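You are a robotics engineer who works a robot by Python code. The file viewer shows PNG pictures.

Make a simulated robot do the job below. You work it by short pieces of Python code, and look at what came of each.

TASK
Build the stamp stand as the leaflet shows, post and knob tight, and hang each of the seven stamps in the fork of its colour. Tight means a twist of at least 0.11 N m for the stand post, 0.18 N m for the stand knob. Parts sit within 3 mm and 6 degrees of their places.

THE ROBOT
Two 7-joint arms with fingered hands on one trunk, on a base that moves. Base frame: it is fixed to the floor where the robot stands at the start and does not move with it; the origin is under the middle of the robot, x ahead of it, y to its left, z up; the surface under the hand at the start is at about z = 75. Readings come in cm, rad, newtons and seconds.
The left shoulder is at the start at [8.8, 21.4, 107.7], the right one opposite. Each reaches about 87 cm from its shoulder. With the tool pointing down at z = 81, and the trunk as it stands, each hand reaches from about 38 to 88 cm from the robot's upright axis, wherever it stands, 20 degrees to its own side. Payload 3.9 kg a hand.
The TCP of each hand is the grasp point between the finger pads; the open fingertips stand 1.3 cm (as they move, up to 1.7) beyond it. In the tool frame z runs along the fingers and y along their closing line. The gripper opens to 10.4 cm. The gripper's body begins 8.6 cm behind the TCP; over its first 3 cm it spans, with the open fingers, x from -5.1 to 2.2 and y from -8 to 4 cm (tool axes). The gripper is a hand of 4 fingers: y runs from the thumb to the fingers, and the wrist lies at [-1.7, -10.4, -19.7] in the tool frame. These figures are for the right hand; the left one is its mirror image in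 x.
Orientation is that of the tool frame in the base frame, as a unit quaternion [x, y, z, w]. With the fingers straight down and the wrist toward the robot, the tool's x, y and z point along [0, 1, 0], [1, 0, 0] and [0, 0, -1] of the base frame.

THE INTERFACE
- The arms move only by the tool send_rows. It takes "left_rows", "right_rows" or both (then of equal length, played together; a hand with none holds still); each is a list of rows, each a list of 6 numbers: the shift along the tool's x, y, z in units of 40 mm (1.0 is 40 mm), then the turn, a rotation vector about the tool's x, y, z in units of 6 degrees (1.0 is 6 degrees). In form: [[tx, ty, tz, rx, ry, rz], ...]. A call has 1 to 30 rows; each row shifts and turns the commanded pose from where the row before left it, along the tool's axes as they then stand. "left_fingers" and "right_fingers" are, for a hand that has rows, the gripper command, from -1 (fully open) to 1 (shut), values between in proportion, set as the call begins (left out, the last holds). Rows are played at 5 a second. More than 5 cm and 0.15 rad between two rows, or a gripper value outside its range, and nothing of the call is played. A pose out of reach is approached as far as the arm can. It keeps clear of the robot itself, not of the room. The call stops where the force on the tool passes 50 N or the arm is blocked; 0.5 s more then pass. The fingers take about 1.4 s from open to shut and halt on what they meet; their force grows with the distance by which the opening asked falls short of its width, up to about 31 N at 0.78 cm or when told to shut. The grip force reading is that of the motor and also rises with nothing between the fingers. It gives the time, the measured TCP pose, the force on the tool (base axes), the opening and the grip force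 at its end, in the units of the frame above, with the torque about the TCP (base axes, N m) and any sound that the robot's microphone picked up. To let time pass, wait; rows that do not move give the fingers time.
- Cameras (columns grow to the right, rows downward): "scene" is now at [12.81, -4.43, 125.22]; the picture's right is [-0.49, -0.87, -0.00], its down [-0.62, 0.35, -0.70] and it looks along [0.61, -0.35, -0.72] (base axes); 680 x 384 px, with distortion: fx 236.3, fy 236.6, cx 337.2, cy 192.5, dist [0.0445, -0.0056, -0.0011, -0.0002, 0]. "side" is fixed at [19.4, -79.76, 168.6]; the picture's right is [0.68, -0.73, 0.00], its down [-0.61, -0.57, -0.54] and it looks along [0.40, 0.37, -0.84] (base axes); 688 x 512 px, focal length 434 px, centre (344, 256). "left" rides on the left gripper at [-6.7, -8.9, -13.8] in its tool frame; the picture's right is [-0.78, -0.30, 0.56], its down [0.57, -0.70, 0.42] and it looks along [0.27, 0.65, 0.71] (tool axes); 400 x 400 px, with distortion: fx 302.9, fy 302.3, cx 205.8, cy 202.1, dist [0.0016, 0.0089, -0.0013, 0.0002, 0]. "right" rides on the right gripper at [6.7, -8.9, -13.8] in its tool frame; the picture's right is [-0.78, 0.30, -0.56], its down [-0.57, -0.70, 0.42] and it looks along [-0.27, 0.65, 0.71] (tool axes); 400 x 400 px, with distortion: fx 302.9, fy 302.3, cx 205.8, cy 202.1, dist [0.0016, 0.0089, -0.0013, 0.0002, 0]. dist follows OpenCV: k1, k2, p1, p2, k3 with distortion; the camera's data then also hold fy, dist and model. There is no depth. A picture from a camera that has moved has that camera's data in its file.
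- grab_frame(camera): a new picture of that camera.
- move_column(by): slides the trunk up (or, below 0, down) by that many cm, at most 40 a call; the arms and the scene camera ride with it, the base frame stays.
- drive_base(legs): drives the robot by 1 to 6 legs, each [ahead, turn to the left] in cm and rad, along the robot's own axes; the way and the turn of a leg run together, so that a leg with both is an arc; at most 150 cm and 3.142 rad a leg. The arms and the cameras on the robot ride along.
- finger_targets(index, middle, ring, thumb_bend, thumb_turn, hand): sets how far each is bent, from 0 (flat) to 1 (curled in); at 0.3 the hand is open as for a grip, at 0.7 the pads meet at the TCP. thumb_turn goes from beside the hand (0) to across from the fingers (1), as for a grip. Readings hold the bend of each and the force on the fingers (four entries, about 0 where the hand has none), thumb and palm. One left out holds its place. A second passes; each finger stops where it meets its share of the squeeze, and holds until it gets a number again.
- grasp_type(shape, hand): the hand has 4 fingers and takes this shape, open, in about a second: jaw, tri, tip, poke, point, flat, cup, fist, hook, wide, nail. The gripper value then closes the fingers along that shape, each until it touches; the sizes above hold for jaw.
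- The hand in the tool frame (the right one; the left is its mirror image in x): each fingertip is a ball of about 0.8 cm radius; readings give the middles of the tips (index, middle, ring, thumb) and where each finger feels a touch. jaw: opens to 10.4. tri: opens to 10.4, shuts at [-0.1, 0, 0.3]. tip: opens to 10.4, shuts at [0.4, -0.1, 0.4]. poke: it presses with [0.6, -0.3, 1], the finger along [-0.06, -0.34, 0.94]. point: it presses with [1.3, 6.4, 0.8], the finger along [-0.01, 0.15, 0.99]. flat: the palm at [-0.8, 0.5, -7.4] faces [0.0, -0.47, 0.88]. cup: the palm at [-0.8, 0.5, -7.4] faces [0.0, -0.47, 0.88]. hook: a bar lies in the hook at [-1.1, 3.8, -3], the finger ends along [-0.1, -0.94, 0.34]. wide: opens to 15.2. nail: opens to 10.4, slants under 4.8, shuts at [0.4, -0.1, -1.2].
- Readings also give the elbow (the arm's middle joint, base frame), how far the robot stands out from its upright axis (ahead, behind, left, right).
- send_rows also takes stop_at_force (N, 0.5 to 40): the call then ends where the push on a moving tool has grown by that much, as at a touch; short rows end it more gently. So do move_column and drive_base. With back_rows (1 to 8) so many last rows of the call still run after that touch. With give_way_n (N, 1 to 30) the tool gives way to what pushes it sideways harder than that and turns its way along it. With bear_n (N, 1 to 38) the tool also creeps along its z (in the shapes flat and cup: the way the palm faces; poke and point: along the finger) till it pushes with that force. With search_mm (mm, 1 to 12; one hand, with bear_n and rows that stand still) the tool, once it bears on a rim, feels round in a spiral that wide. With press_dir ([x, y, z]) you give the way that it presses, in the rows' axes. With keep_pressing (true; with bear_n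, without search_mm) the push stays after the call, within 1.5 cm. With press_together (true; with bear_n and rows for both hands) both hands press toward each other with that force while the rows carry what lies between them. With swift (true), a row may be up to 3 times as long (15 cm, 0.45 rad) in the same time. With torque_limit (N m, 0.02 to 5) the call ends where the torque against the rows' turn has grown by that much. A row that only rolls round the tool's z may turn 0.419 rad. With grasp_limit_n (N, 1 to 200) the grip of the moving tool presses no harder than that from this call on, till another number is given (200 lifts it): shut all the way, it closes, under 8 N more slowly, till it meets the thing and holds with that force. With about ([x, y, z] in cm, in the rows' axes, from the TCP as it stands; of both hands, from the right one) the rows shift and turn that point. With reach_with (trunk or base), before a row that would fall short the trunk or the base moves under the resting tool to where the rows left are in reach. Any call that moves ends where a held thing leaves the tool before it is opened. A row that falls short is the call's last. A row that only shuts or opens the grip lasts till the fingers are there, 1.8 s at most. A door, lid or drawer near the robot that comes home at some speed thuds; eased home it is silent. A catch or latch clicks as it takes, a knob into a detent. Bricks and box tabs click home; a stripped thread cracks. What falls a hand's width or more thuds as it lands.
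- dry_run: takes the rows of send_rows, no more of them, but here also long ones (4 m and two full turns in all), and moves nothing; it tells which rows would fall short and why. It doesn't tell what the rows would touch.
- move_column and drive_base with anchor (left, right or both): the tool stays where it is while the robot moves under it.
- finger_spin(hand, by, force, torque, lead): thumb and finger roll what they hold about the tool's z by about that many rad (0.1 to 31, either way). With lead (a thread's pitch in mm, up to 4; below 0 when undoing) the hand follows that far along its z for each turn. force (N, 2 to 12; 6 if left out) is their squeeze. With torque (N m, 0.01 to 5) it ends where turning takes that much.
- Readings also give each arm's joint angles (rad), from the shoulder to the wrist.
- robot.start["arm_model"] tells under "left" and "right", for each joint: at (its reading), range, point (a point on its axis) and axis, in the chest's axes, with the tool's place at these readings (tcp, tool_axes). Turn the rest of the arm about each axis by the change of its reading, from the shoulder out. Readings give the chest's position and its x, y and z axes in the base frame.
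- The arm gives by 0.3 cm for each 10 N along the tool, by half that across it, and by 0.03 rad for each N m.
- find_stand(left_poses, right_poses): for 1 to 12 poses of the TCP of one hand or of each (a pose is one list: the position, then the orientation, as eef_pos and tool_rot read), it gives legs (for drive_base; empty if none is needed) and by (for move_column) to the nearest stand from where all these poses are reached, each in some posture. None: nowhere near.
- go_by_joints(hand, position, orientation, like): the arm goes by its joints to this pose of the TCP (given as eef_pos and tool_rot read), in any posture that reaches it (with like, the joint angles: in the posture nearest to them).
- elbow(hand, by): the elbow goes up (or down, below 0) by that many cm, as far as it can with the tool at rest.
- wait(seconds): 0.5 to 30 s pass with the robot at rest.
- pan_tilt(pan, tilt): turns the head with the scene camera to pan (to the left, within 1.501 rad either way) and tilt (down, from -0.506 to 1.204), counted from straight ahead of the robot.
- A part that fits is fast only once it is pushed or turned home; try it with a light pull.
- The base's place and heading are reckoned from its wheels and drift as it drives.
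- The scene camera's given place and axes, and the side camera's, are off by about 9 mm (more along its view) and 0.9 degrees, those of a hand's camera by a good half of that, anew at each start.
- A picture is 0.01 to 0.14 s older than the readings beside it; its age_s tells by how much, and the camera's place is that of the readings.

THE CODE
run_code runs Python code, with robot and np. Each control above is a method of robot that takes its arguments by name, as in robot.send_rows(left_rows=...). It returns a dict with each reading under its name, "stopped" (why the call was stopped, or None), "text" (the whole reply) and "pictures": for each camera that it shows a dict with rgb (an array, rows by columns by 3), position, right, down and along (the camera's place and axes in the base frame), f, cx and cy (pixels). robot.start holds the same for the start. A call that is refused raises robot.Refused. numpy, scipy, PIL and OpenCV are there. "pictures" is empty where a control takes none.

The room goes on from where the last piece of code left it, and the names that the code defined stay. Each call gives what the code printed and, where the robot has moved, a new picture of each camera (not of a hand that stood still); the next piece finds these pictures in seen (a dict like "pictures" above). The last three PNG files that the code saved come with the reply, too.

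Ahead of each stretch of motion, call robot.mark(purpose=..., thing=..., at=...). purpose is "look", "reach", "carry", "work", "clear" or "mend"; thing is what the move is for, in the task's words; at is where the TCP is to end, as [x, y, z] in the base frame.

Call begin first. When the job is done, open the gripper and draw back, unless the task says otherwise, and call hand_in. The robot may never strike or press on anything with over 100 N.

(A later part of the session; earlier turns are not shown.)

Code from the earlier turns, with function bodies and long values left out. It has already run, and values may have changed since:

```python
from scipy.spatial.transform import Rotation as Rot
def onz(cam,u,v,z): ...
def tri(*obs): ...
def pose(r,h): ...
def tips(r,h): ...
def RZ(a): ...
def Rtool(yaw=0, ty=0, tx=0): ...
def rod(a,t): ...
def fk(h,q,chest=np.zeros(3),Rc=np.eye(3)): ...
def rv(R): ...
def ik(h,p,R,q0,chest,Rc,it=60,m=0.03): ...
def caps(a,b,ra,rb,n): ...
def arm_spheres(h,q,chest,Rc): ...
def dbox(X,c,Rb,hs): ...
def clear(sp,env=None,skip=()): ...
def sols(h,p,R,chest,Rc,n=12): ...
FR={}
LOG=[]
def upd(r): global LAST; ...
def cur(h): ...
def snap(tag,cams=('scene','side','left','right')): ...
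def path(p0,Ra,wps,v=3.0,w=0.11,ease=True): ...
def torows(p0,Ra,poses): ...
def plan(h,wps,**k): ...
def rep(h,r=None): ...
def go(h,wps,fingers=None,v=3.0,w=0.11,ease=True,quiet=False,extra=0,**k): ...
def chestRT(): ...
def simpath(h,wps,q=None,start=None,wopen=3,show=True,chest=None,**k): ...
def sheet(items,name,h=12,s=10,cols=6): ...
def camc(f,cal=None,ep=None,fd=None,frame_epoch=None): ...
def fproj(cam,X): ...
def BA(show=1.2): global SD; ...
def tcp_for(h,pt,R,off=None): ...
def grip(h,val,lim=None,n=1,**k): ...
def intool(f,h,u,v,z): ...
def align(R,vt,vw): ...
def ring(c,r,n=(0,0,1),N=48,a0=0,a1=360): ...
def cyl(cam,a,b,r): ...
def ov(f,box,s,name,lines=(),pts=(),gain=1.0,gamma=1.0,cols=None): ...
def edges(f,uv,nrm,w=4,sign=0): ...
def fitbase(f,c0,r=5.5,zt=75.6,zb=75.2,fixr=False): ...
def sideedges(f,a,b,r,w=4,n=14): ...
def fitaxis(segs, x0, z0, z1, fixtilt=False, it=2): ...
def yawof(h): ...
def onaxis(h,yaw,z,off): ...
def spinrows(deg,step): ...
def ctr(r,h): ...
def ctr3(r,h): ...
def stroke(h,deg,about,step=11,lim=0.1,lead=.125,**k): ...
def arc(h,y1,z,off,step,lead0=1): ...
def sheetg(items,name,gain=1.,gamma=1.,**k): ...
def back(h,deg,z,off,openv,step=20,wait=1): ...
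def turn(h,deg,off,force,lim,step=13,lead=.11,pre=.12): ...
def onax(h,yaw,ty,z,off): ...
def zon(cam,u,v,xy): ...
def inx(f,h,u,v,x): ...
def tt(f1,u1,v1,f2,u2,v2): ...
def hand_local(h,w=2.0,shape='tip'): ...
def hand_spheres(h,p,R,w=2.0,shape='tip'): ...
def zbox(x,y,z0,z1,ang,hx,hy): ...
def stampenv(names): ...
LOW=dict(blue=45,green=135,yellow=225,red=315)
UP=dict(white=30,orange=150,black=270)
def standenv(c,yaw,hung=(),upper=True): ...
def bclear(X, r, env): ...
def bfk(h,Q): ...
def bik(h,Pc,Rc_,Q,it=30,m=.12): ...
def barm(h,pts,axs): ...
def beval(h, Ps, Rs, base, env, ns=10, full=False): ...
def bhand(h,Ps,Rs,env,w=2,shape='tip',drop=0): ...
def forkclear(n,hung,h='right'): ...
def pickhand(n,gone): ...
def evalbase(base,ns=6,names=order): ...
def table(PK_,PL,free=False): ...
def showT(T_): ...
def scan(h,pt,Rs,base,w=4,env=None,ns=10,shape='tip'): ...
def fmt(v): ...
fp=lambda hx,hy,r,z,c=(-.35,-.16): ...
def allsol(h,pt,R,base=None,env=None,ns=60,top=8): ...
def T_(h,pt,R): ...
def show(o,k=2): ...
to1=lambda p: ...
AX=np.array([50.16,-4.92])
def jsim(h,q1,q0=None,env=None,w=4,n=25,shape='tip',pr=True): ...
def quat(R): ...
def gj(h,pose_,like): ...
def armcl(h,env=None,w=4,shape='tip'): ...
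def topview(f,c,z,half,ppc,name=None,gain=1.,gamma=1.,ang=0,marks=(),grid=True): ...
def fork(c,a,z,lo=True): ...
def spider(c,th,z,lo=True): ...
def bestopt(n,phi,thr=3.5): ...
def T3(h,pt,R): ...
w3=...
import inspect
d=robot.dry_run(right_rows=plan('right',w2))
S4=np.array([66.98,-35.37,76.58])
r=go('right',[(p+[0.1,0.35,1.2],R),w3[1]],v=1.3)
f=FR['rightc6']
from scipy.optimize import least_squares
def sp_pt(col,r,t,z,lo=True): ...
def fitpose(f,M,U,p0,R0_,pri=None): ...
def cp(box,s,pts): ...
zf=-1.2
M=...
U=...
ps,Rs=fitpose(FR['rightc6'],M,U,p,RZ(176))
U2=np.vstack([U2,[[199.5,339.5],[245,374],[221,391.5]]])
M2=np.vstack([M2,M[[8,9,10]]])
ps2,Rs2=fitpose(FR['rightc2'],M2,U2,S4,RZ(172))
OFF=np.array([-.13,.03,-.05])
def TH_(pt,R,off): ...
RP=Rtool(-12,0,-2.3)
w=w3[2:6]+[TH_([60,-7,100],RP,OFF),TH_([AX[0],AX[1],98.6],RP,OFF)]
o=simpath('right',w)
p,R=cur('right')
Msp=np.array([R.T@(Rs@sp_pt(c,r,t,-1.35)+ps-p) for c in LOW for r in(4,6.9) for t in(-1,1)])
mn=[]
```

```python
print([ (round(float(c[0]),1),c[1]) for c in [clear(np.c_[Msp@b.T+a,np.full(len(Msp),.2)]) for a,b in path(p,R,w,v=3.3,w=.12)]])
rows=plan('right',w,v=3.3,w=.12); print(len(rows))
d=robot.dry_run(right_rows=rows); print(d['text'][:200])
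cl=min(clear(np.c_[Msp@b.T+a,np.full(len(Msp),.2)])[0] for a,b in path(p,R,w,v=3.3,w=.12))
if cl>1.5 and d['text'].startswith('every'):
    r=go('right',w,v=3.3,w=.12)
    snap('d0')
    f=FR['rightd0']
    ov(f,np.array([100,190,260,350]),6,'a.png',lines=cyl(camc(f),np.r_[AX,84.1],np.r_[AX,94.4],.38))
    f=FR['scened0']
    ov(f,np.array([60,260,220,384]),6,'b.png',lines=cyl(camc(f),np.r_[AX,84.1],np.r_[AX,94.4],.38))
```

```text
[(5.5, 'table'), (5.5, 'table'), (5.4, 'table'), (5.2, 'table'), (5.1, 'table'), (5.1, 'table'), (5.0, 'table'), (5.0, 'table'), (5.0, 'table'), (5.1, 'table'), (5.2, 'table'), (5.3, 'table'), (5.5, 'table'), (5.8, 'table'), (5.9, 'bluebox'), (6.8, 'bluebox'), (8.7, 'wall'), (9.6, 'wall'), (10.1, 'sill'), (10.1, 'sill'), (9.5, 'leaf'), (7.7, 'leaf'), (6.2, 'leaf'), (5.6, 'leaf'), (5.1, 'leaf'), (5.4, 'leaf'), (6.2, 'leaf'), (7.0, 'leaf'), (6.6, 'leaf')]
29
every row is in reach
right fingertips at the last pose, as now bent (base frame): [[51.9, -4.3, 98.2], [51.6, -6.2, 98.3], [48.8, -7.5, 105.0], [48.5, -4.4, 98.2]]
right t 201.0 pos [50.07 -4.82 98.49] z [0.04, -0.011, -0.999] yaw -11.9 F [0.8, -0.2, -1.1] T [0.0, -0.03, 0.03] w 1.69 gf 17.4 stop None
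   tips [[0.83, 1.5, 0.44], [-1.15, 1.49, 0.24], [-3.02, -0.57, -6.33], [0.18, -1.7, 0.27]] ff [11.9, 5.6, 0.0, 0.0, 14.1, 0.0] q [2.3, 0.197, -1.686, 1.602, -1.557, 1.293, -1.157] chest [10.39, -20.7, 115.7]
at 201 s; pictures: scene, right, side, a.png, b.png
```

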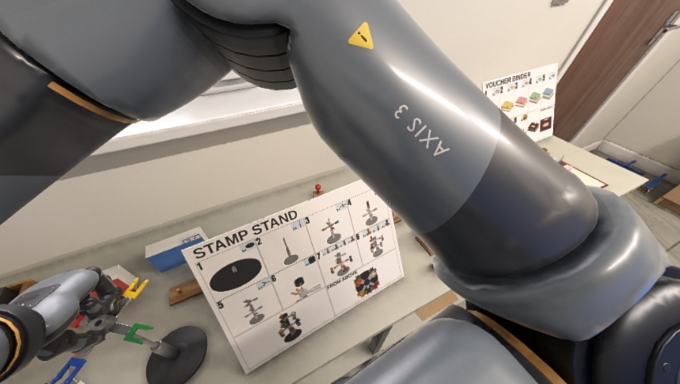

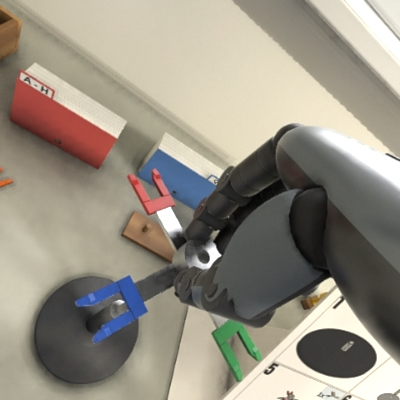

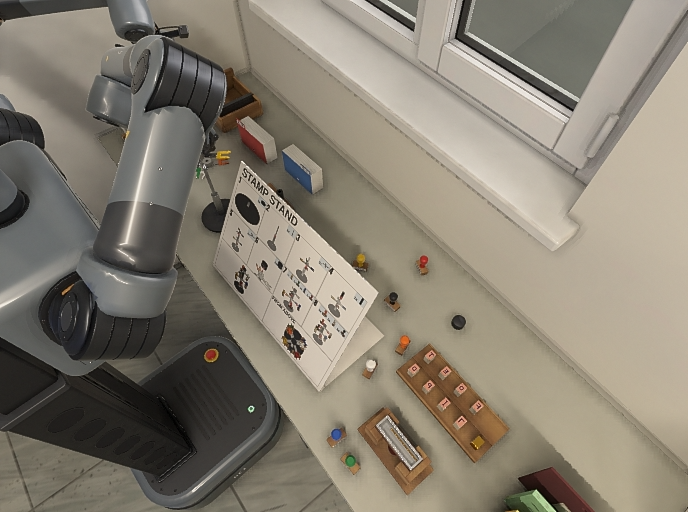

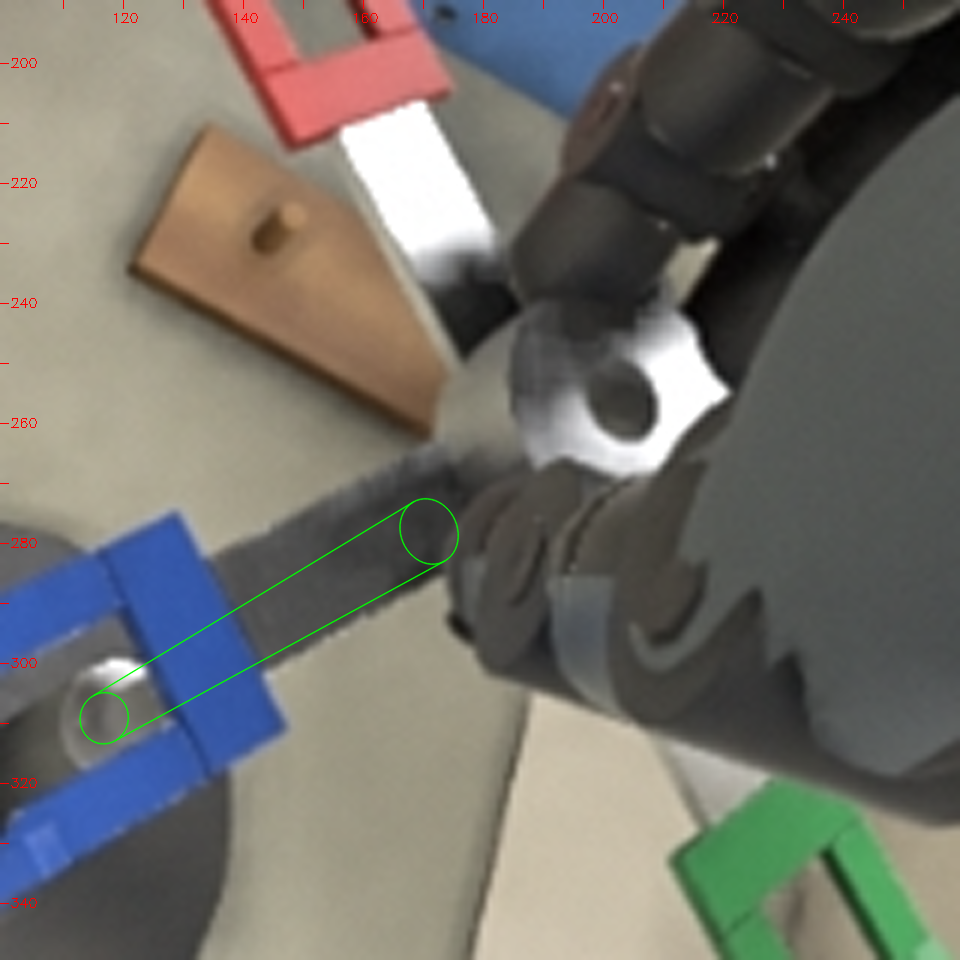

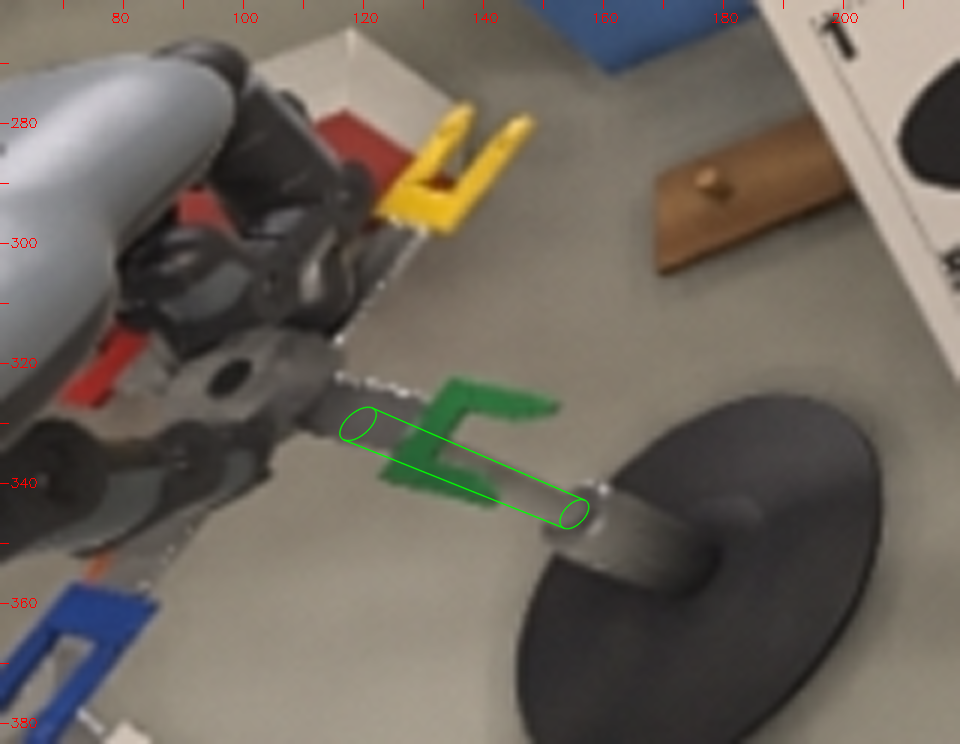

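```python
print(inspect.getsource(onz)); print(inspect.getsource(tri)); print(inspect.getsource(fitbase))
fr=FR['rightd0']; fs=FR['scened0']; cr=camc(fr); cs=camc(fs)
hr=cp((100,190),6,[(621,401)])[0]; hs=cp((60,260),6,[(230,377)])[0]
print('hole tri',tri([(cr,hr),(cs,hs)]) if True else '')
```

```text
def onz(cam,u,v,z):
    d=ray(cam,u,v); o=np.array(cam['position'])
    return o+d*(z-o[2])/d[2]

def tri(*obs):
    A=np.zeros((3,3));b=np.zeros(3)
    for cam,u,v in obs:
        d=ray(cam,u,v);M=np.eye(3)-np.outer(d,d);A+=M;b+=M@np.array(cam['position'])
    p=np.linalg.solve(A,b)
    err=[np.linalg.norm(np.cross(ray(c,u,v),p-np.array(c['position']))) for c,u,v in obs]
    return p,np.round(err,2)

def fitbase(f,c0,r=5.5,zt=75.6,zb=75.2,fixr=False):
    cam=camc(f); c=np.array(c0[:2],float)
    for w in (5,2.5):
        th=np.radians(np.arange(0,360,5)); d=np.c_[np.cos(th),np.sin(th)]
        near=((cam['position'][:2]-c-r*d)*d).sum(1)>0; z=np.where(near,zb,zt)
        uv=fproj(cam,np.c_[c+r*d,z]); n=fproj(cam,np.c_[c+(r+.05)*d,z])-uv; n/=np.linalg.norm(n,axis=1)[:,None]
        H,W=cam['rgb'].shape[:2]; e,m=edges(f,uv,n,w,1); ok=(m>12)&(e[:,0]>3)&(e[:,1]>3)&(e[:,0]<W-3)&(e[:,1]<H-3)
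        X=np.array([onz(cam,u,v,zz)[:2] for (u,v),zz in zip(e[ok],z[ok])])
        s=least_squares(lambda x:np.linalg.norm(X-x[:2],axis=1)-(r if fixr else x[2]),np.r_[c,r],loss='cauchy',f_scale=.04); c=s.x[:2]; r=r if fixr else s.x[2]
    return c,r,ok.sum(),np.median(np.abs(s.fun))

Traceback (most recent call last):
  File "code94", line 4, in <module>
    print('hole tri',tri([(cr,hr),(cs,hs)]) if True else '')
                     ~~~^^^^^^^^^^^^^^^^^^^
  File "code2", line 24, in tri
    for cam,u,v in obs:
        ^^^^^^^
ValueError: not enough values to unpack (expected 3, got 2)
at 201 s; pictures: none, as the robot has not moved
```

```python
H,e=tri((cr,*hr),(cs,*hs)); print('hole',H,e)
p,R=cur('right'); print('in tool',R.T@(H-p))
for z in (98.4,98.55,98.7): print(z,onz(cr,*hr,z),onz(cs,*hs,z))
sr=cp((100,190),6,[(116,714)])[0]
print('shoulder hand',onz(cr,*sr,84.1),'base hand',fitbase(fr,AX,zt=75.6,zb=75.1))
print('base scene',fitbase(fs,AX,zt=75.6,zb=75.1), fitbase(FR['scenec6'] if 'scenec6' in FR else FR['scenec1'],AX,zt=75.6,zb=75.1))
f=FR['scenec1']
ov(f,np.array([100,300,200,384]),10,'b.png',lines=cyl(camc(f),np.r_[AX,84.1],np.r_[AX,94.4],.38))
ov(fs,np.array([100,300,200,384]),10,'a.png',lines=cyl(camc(fs),np.r_[AX,84.1],np.r_[AX,94.4],.38))
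```

```text
hole [50.23 -4.72 98.65] [0.03 0.03]
in tool [ 0.13  0.14 -0.15]
98.4 [50.34 -4.86 98.4 ] [50.45 -4.58 98.4 ]
98.55 [50.25 -4.77 98.55] [50.34 -4.66 98.55]
98.7 [50.16 -4.68 98.7 ] [50.23 -4.75 98.7 ]
Traceback (most recent call last):
  File "code95", line 5, in <module>
    print('shoulder hand',onz(cr,*sr,84.1),'base hand',fitbase(fr,AX,zt=75.6,zb=75.1))
                                                       ~~~~~~~^^^^^^^^^^^^^^^^^^^^^^^
  File "code19", line 31, in fitbase
    H,W=cam['rgb'].shape[:2]; e,m=edges(f,uv,n,w,1); ok=(m>12)&(e[:,0]>3)&(e[:,1]>3)&(e[:,0]<W-3)&(e[:,1]<H-3)
                                  ~~~~~^^^^^^^^^^^^
  File "code19", line 19, in edges
    im=gaussian_filter(FR[f]['rgb'].astype(float),(.6,.6,0)); t=np.arange(-w,w+.01,.2); out=[];mag=[]
                       ~~^^^
TypeError: unhashable type: 'dict'
at 201 s; pictures: none, as the robot has not moved
```

```python
print('shoulder hand',onz(cr,*sr,84.1),'base hand',fitbase('rightd0',AX,zt=75.6,zb=75.1))
print('base scene',fitbase('scened0',AX,zt=75.6,zb=75.1), fitbase('scenec1',AX,zt=75.6,zb=75.1))
f=FR['scenec1']
ov(f,np.array([100,300,200,384]),10,'b.png',lines=cyl(camc(f),np.r_[AX,84.1],np.r_[AX,94.4],.38))
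ov(fs,np.array([100,300,200,384]),10,'a.png',lines=cyl(camc(fs),np.r_[AX,84.1],np.r_[AX,94.4],.38))
```

```text
shoulder hand [50.27 -5.08 84.1 ] base hand (array([50.21, -5.14]), np.float64(5.611565308624779), np.int64(62), np.float64(0.014329448242166976))
base scene (array([50.03, -4.93]), np.float64(5.633193636735919), np.int64(54), np.float64(0.023846188680592295)) (array([50.03, -4.91]), np.float64(5.644262943337098), np.int64(54), np.float64(0.02541465456171821))
at 201 s; pictures: b.png, a.png
```

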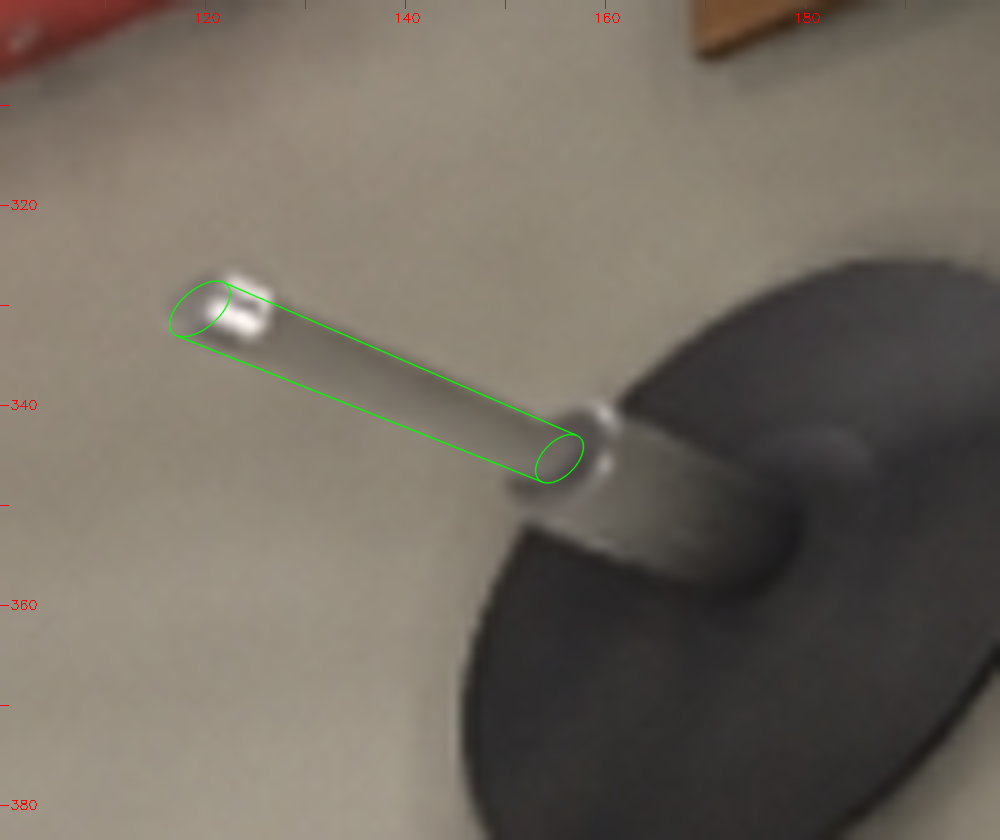

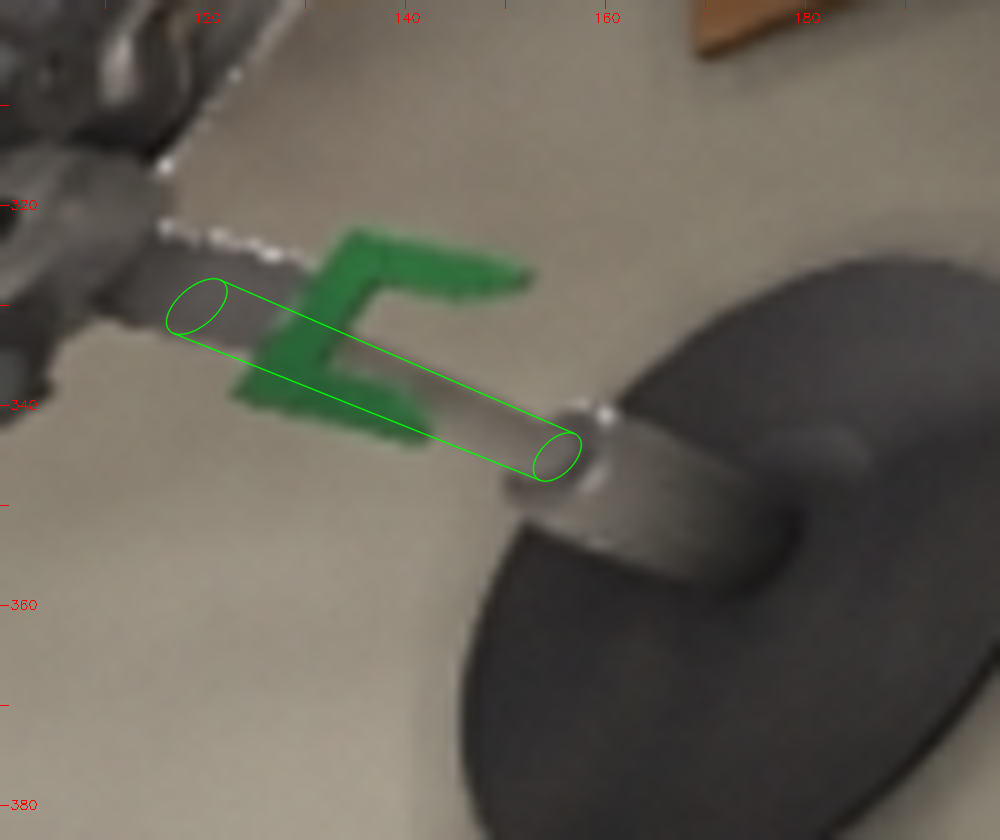

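```python
print(onz(camc(FR['scenec1']),121.0,329.5,94.4), onz(camc(FR['scenec1']),155.3,345.2,84.1))
p,R=cur('right')
tgt=p+[0.04,-0.30,0]
go('right',[(tgt+[0,0,-2.0],R)],v=.8)
r=go('right',[(tgt+[0,0,-3.7],R)],v=.3,ease=False,stop_at_force=2)
snap('d1')
f=FR['rightd1']
ov(f,np.array([100,190,260,350]),6,'a.png',lines=cyl(camc(f),np.r_[50.25,-5.05,84.1],np.r_[50.25,-5.05,94.4],.38))
f=FR['scened1']
ov(f,np.array([80,290,200,384]),8,'b.png',lines=cyl(camc(f),np.r_[50.25,-5.05,84.1],np.r_[50.25,-5.05,94.4],.38))
```

```text
[50.17 -5.11 94.4 ] [50.21 -4.9  84.1 ]
right t 202.4 pos [50.14 -5.06 96.49] z [0.037, -0.011, -0.999] yaw -11.9 F [-0.3, -0.1, -1.9] T [0.04, 0.02, 0.01] w 1.7 gf 17.8 stop None
   tips [[0.83, 1.5, 0.44], [-1.06, 1.64, 0.21], [-3.02, -0.57, -6.33], [-0.24, -1.78, 0.28]] ff [11.7, 6.4, 0.0, 0.0, 14.6, 0.0] q [2.224, 0.182, -1.667, 1.609, -1.637, 1.325, -1.127] chest [10.4, -20.7, 115.66]
right t 203.4 pos [50.24 -5.14 96.28] z [0.037, -0.011, -0.999] yaw -11.9 F [0.1, 0.6, -1.3] T [0.01, 0.02, -0.04] w 1.76 gf 17.8 stop stopped in row 3 (right hand): the force on the tool changed by as much as was asked; the commanded pose now lies on the row's line, as far along as the tool got
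   tips [[0.83, 1.5, 0.44], [-1.06, 1.64, 0.21], [-3.02, -0.57, -6.33], [-0.24, -1.78, 0.28]] ff [12.1, 6.6, 0.0, 0.1, 14.8, 0.0] q [2.22, 0.176, -1.67, 1.607, -1.641, 1.321, -1.126] chest [10.39, -20.7, 115.66]
at 203 s; pictures: scene, right, side, a.png, b.png
```

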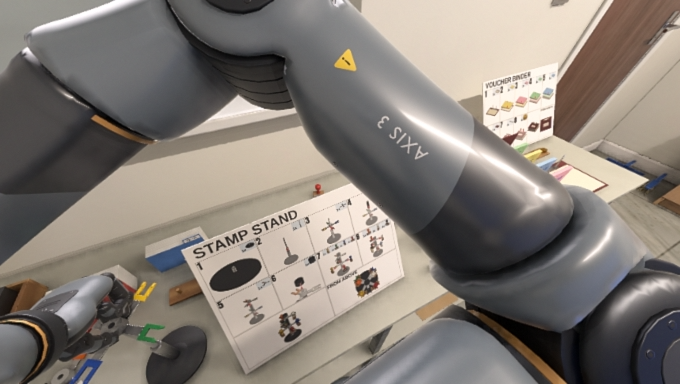

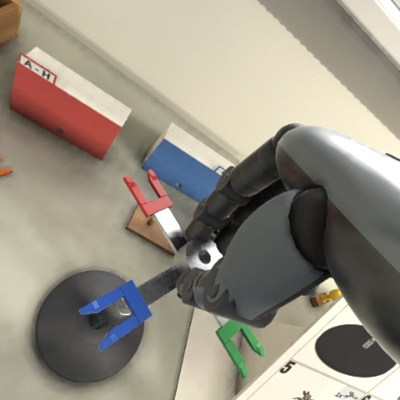

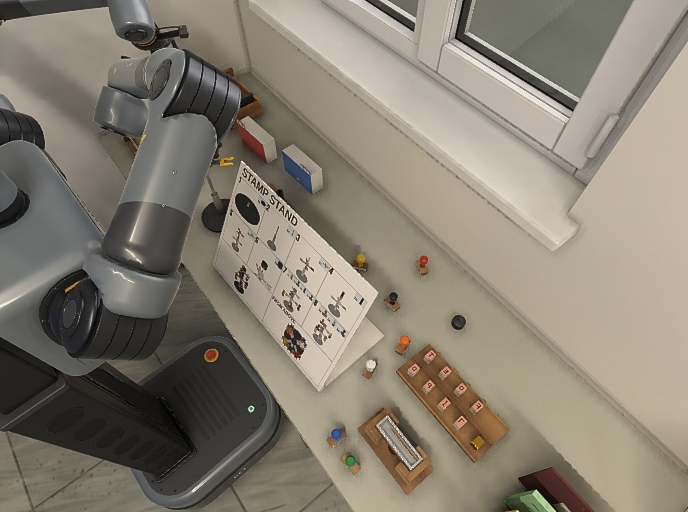

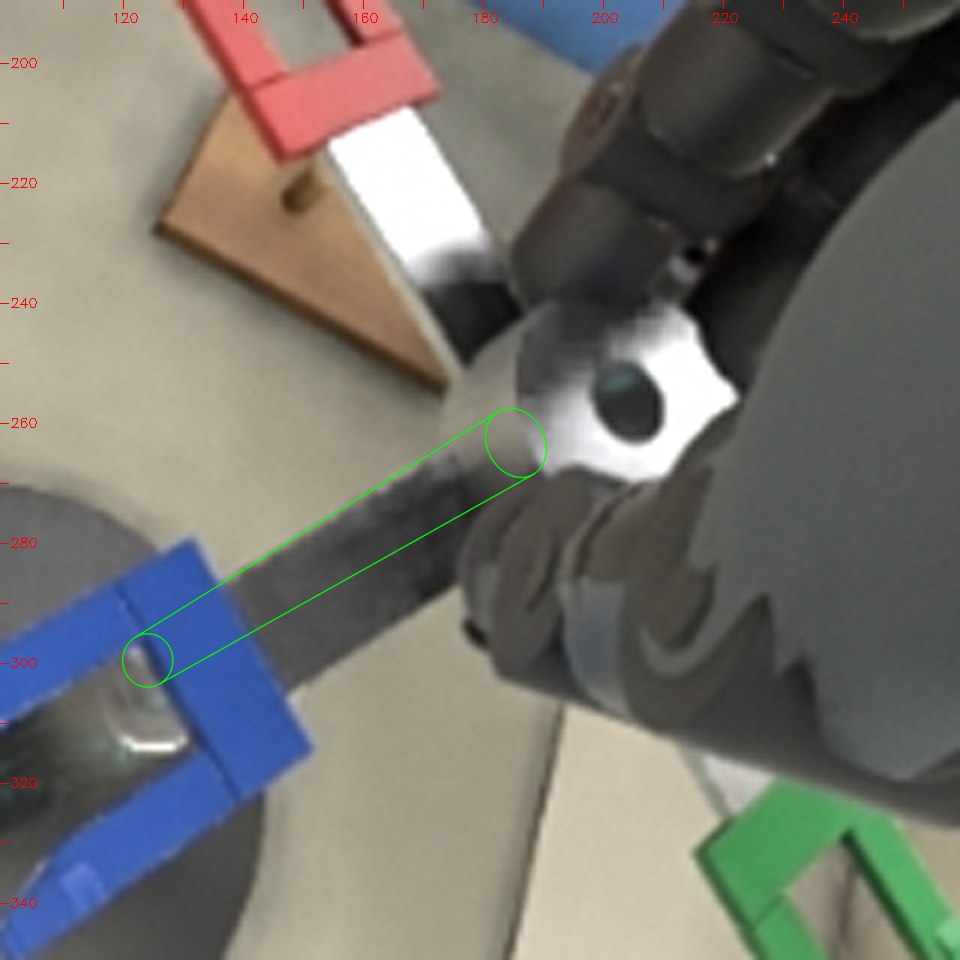

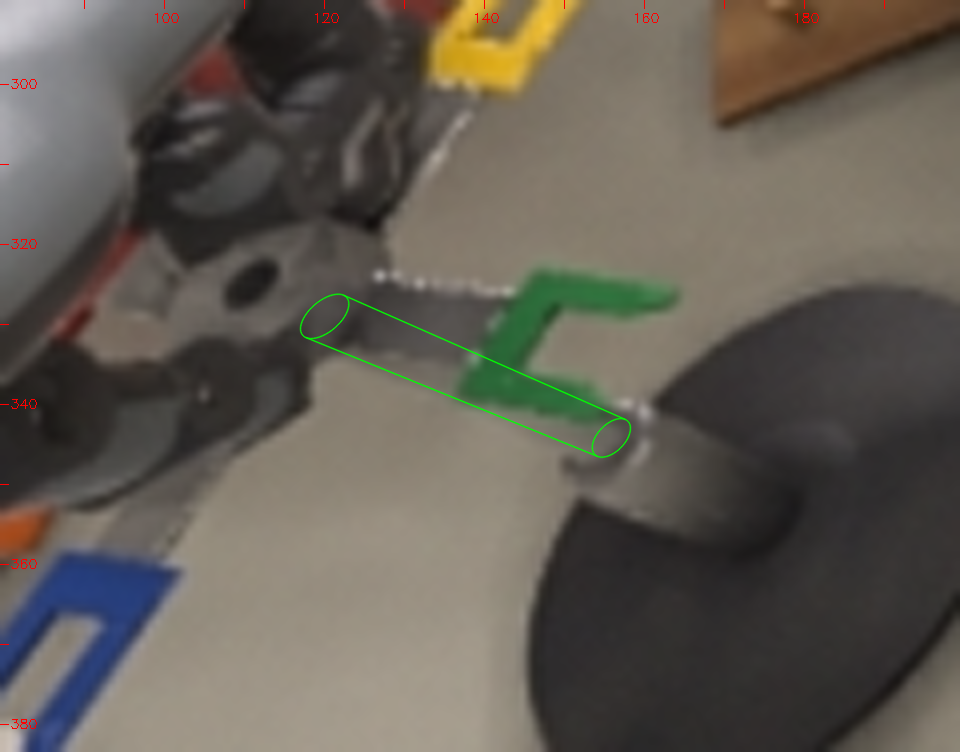

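```python
print('base hand',fitbase('rightd1',AX,zt=75.6,zb=75.1))
print('base scene',fitbase('scened1',AX,zt=75.6,zb=75.1))
fr=FR['rightd1']; fs=FR['scened1']; cr=camc(fr); cs=camc(fs)
hr=cp((100,190),6,[(629,402)])[0]; hs=cp((80,290),8,[(251,282)])[0]
H,e=tri((cr,*hr),(cs,*hs)); print('hole',H,e)
p,R=cur('right'); print('in tool',R.T@(H-p))
for z in (96.3,96.45): print(z,onz(cr,*hr,z),onz(cs,*hs,z))
print(fr['position'],p,fr.get('age_s'), fr['along'], FR['rightd0']['along'])
ov(fr,np.array([20,250,180,400]),6,'a.png',lines=[ring(np.r_[50.21,-5.14,75.6],5.62),ring(np.r_[50.25,-5.05,84.1],.85)])
print(LOG[-1]['text'])
```

```text
base hand (array([49.93, -5.32]), np.float64(5.59879599427001), np.int64(61), np.float64(0.013997817658354172))
base scene (array([50.03, -4.92]), np.float64(5.633383709627293), np.int64(53), np.float64(0.0238094140685865))
hole [50.11 -5.11 96.58] [0.13 0.13]
in tool [-0.   -0.12 -0.3 ]
96.3 [50.11 -5.23 96.3 ] [50.46 -4.94 96.3 ]
96.45 [50.03 -5.13 96.45] [50.36 -5.02 96.45]
[ 42.26   3.45 109.62] [50.24 -5.14 96.28] 0.024 [ 0.61 -0.4  -0.69] [ 0.61 -0.4  -0.69]
time: 203.4
left_eef_pos: [60.71, 17.27, 102.25]
left_tool_rot: [0.304, 0.953, -0.002, 0.002]
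left_ft_force: [0.5, 0.1, -0.9]
left_wrist_torque: [-0.03, 0.0, 0.01]
left_grip_width: 4.66
left_grip_force: 0.0
left_shape: tri
left_bend: [0.52, 0.52, 0.95, 0.5, 1.0]
left_finger forces: [0.0, 0.0, 0.0, 0.0, 0.1, 0.1]
left_fingertips: [[-0.95, 3.11, 0.43], [1.07, 3.07, 0.38], [3.03, -0.74, -5.41], [0.04, -3.26, 0.31]]
left_joint angles: [2.199, 1.96, -2.136, 2.037, -1.953, 1.459, -1.649]
left_elbow: [24.32, 27.61, 126.14]
right_eef_pos: [50.24, -5.14, 96.28]
right_tool_rot: [0.776, 0.63, 0.011, 0.016]
right_ft_force: [0.1, 0.6, -1.3]
right_wrist_torque: [0.01, 0.02, -0.04]
right_grip_width: 1.76
right_grip_force: 17.8
right_shape: tri
right_bend: [0.64, 0.65, 1.0, 0.63, 1.0]
right_finger forces: [12.1, 6.6, 0.0, 0.1, 14.8, 0.0]
right_fingertips: [[0.83, 1.5, 0.44], [-1.06, 1.64, 0.21], [-3.02, -0.57, -6.33], [-0.24, -1.78, 0.28]]
right_touch: [[0.6, 1.22, 0.4], [-0.78, 1.22, 0.26], -, [-0.2, -1.13, 0.36]]
right_joint angles: [2.22, 0.176, -1.67, 1.607, -1.641, 1.321, -1.126]
right_elbow: [40.77, -33.83, 133.13]
right joints allow a turn about the tool's z of: [0.0, -1.396]
trunk travel left (down, up): [-61.0, 33.0]
robot x, y, heading: [10.74, -20.83, -0.088]
stands out: [51.4, 24.0, 56.7, 29.3]
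chest position: [10.39, -20.7, 115.66]
chest axes: [[0.9959, -0.0908, -0.0002], [0.0908, 0.9959, -0.0002], [0.0002, 0.0002, 1.0]]
head pan, tilt: [-0.517, 0.798]
stopped in row 3 (right hand): the force on the tool changed by as much as was asked; the commanded pose now lies on the row's line, as far along as the tool got
at 203 s; pictures: a.png
```

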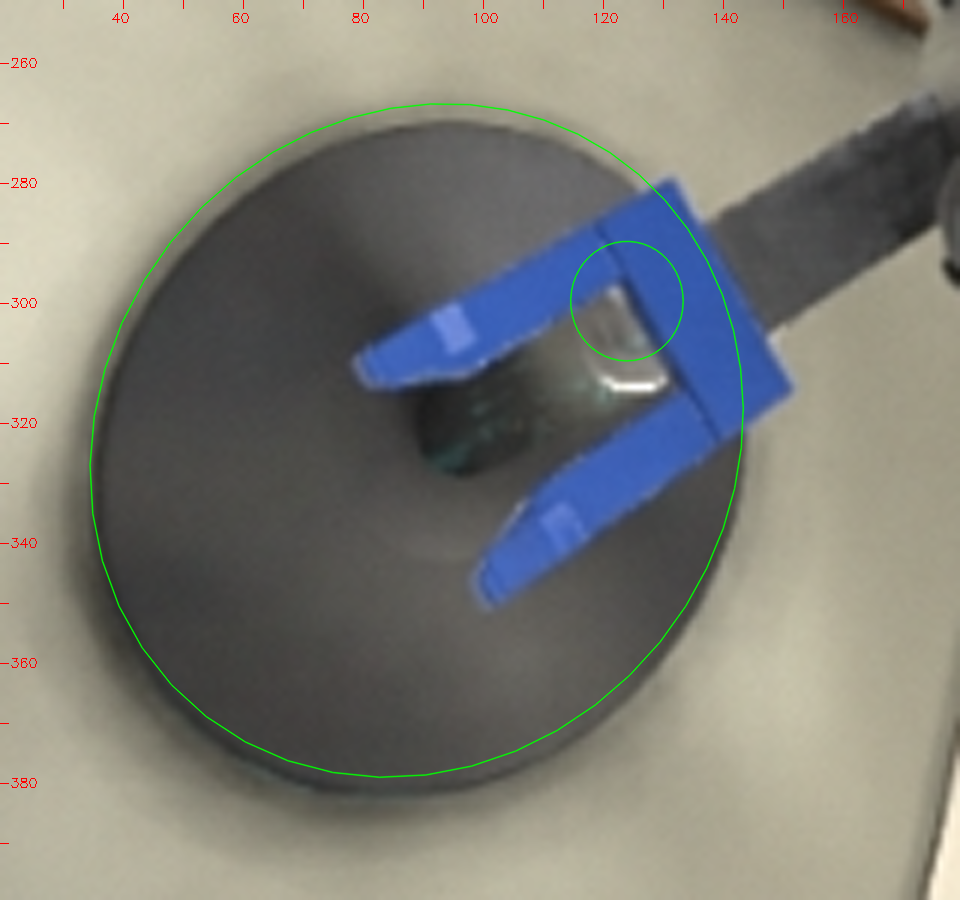

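```python
p,R=cur('right')
tgt=p+[-0.2,-0.13,0]
r=go('right',[(tgt+[0,0,-.1],R),(tgt+[0,0,-1.6],R)],v=.22,ease=False,stop_at_force=3.5)
snap('d2')
def chk(tag,z):
    print('base hand',fitbase('right'+tag,AX,zt=75.6,zb=75.1)[0],'base scene',fitbase('scene'+tag,AX,zt=75.6,zb=75.1)[0])
    ov(FR['right'+tag],np.array([100,190,260,350]),6,'a.png')
    ov(FR['scene'+tag],np.array([80,290,200,384]),8,'b.png')
chk('d2',0)
```

```text
right t 204.7 pos [49.9  -5.1  96.32] z [0.037, -0.011, -0.999] yaw -11.9 F [0.8, 1.7, -1.1] T [-0.01, 0.0, -0.01] w 1.76 gf 17.8 stop stopped in row 4 (right hand): the force on the tool changed by as much as was asked; the commanded pose now lies on the row's line, as far along as the tool got
   tips [[0.83, 1.5, 0.44], [-1.06, 1.64, 0.21], [-3.02, -0.57, -6.33], [0.11, -1.68, 0.33]] ff [13.8, 4.8, 0.0, 0.0, 14.0, 0.0] q [2.222, 0.18, -1.669, 1.618, -1.642, 1.323, -1.115] chest [10.41, -20.67, 115.66]
base hand [50.08 -5.03] base scene [50.04 -4.92]
at 205 s; pictures: scene, side, a.png, b.png
```

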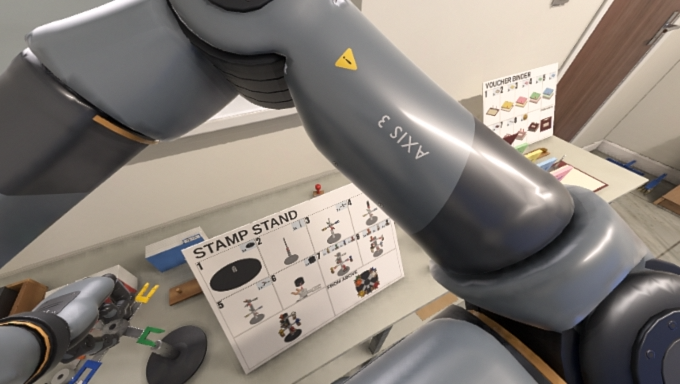

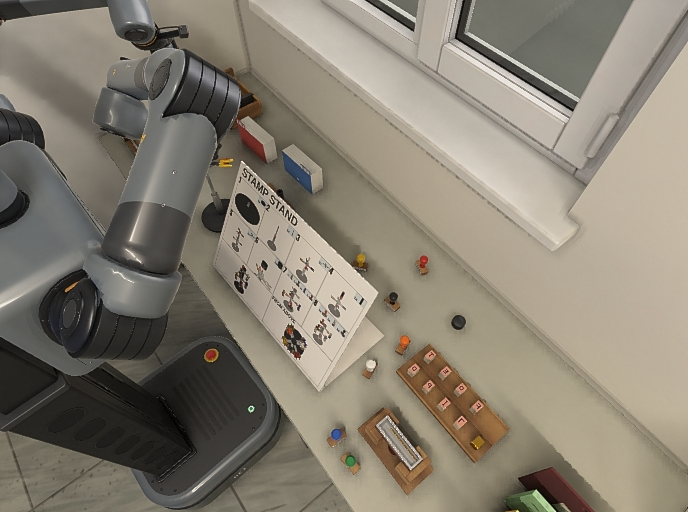

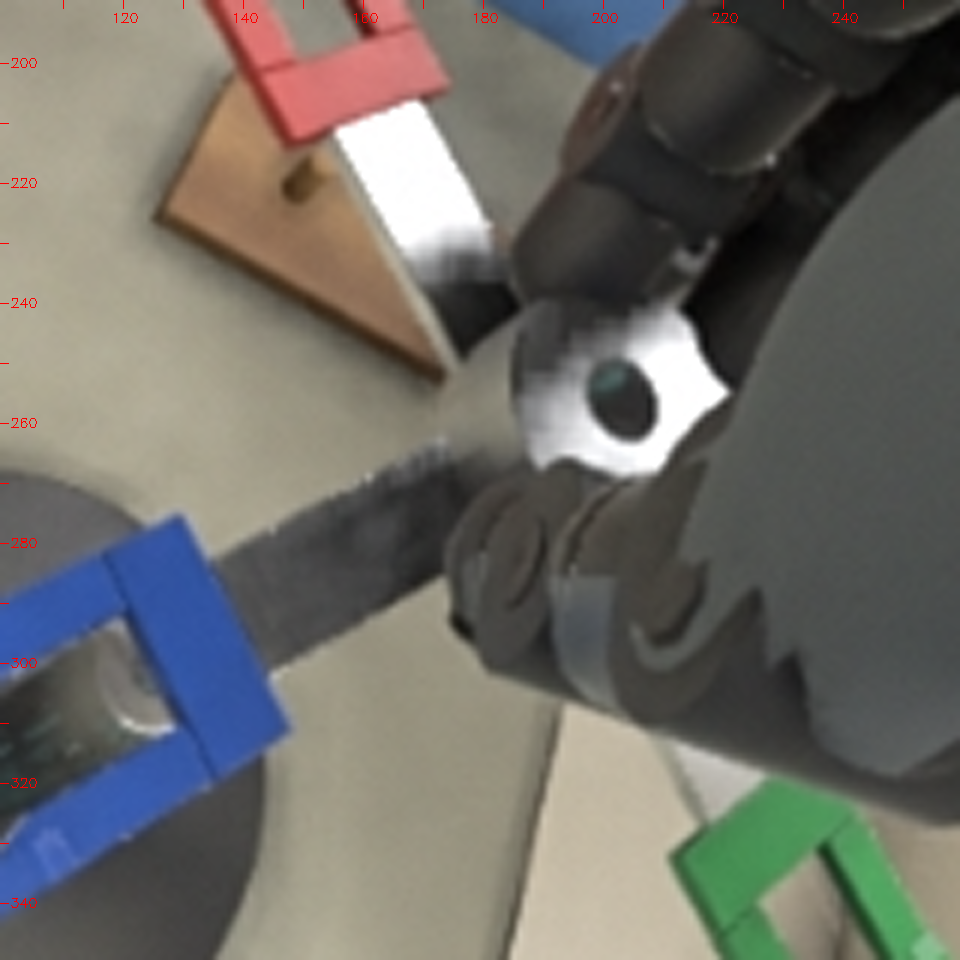

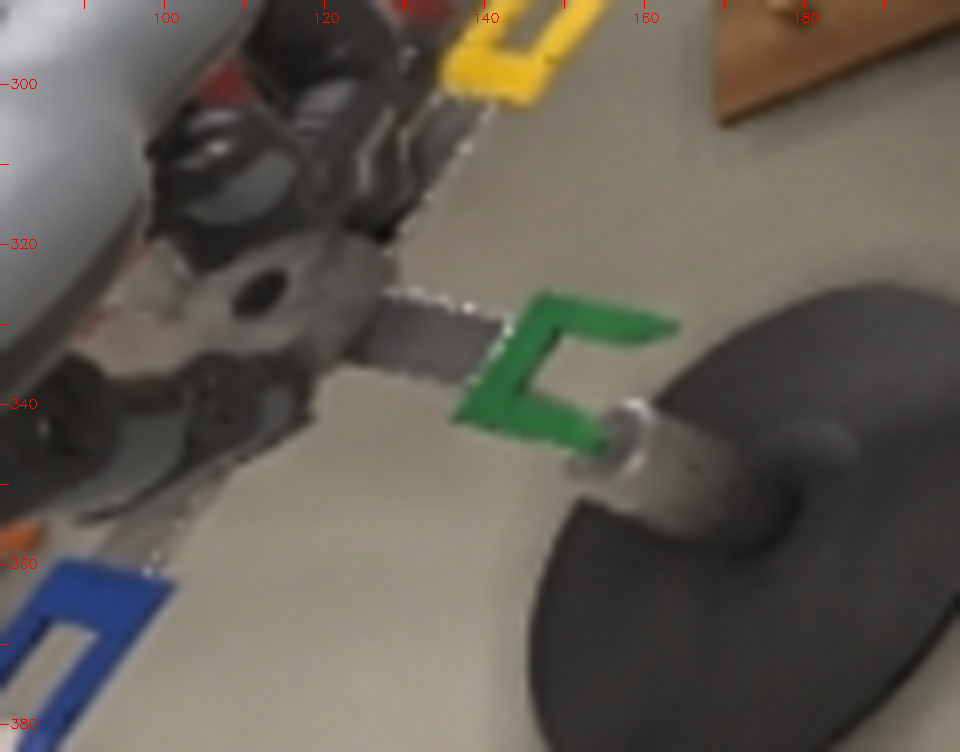

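```python
fr=FR['rightd2']; fs=FR['scened2']; cr=camc(fr); cs=camc(fs)
hr=cp((100,190),6,[(622,400)])[0]; hs=cp((80,290),8,[(260,291)])[0]
H,e=tri((cr,*hr),(cs,*hs)); print('hole',H,e)
for z in (96.2,96.35,96.5): print(z,onz(cr,*hr,z),onz(cs,*hs,z))
c1=camc(FR['scenec1'])
for z in (94.3,94.5,94.7): print(z,onz(c1,121.0,329.5,z))
print(onz(cr,*cp((100,190),6,[(153,675)])[0],84.1))
r=upd(robot.wait(seconds=.5)) if False else None
ov(FR['scenec1'],np.array([110,320,140,345]),30,'a.png',gamma=1.2)
print([k for k in FR if k.startswith('scene')])
```

```text
hole [50.08 -5.06 96.3 ] [0.09 0.09]
96.2 [50.04 -5.08 96.2 ] [50.26 -4.99 96.2 ]
96.35 [49.95 -4.99 96.35] [50.15 -5.07 96.35]
96.5 [49.86 -4.9  96.5 ] [50.05 -5.15 96.5 ]
94.3 [50.24 -5.06 94.3 ]
94.5 [50.1  -5.16 94.5 ]
94.7 [49.97 -5.26 94.7 ]
[49.95 -5.   84.1 ]
['scene0', 'scene0b', 'scene1', 'scene2', 'scene4', 'scene5', 'scene6', 'scene7', 'scene8', 'scene10', 'scene11', 'scene13', 'scene14', 'scene15', 'scene16', 'scene17', 'scene18', 'scene190', 'scene191', 'scene20', 'scene21', 'scene23', 'scene24', 'scene25', 'scene26', 'scene27', 'scene28', 'scene29', 'scene31', 'scene32', 'scenec0', 'scenec1', 'scened0', 'scened1', 'scened2']
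at 205 s; pictures: a.png
```

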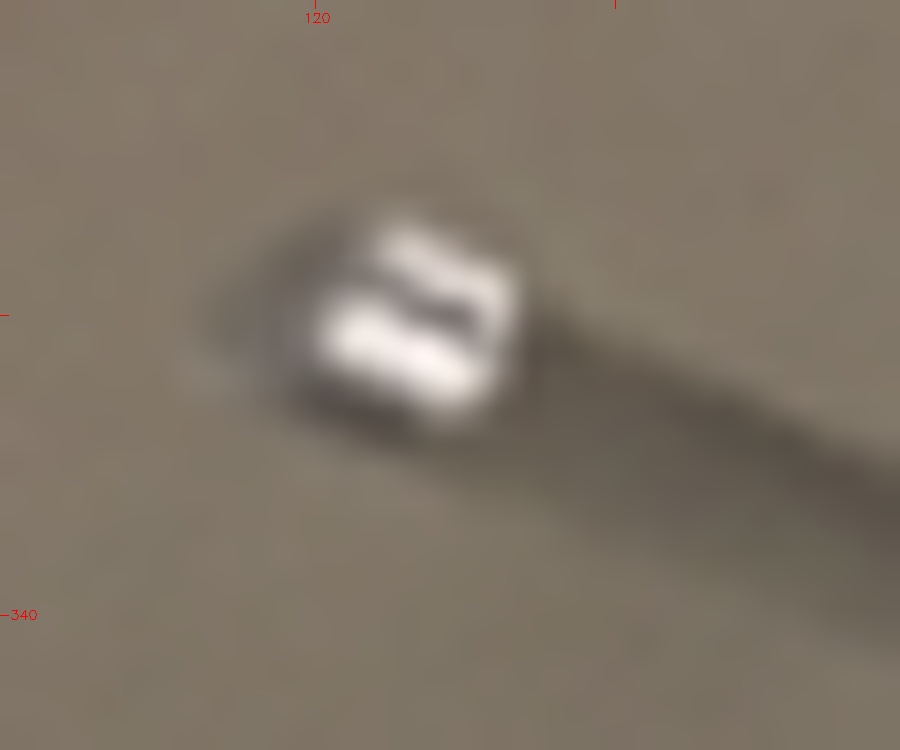

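```python
print(onz(c1,119.3,329.3,94.7))
p,R=cur('right')
r=upd(robot.send_rows(right_rows=[[0.]*6]*3,bear_n=4,search_mm=3,press_dir=[float(x) for x in R.T@[0,0,-1]])); rep('right')
print(r['text'][-400:])
snap('d3'); chk('d3',0)
```

```text
[50.16 -5.05 94.7 ]
right t 217.3 pos [49.94 -5.01 89.43] z [0.017, -0.037, -0.999] yaw -12.1 F [1.1, 2.1, -0.4] T [0.04, -0.01, 0.02] w 1.73 gf 18.0 stop None
   tips [[0.83, 1.5, 0.44], [-1.06, 1.64, 0.21], [-3.02, -0.57, -6.33], [0.05, -1.7, 0.32]] ff [12.4, 6.0, 0.0, 0.1, 13.9, 0.0] q [2.103, 0.056, -1.728, 1.541, -1.733, 1.311, -1.072] chest [10.41, -20.75, 115.67]
llow a turn about the tool's z of: [0.0, -1.222]
the right tool went since the first touch: [0.04, 0.08, -5.57]
trunk travel left (down, up): [-61.0, 33.0]
robot x, y, heading: [10.74, -20.83, -0.088]
stands out: [51.4, 24.0, 56.7, 29.6]
chest position: [10.41, -20.75, 115.67]
chest axes: [[0.9959, -0.0908, -0.0002], [0.0908, 0.9959, -0.0005], [0.0003, 0.0005, 1.0]]
head pan, tilt: [-0.517, 0.798]
base hand [50.06 -5.  ] base scene [50.04 -4.94]
at 217 s; pictures: scene, right, side, a.png, b.png
```

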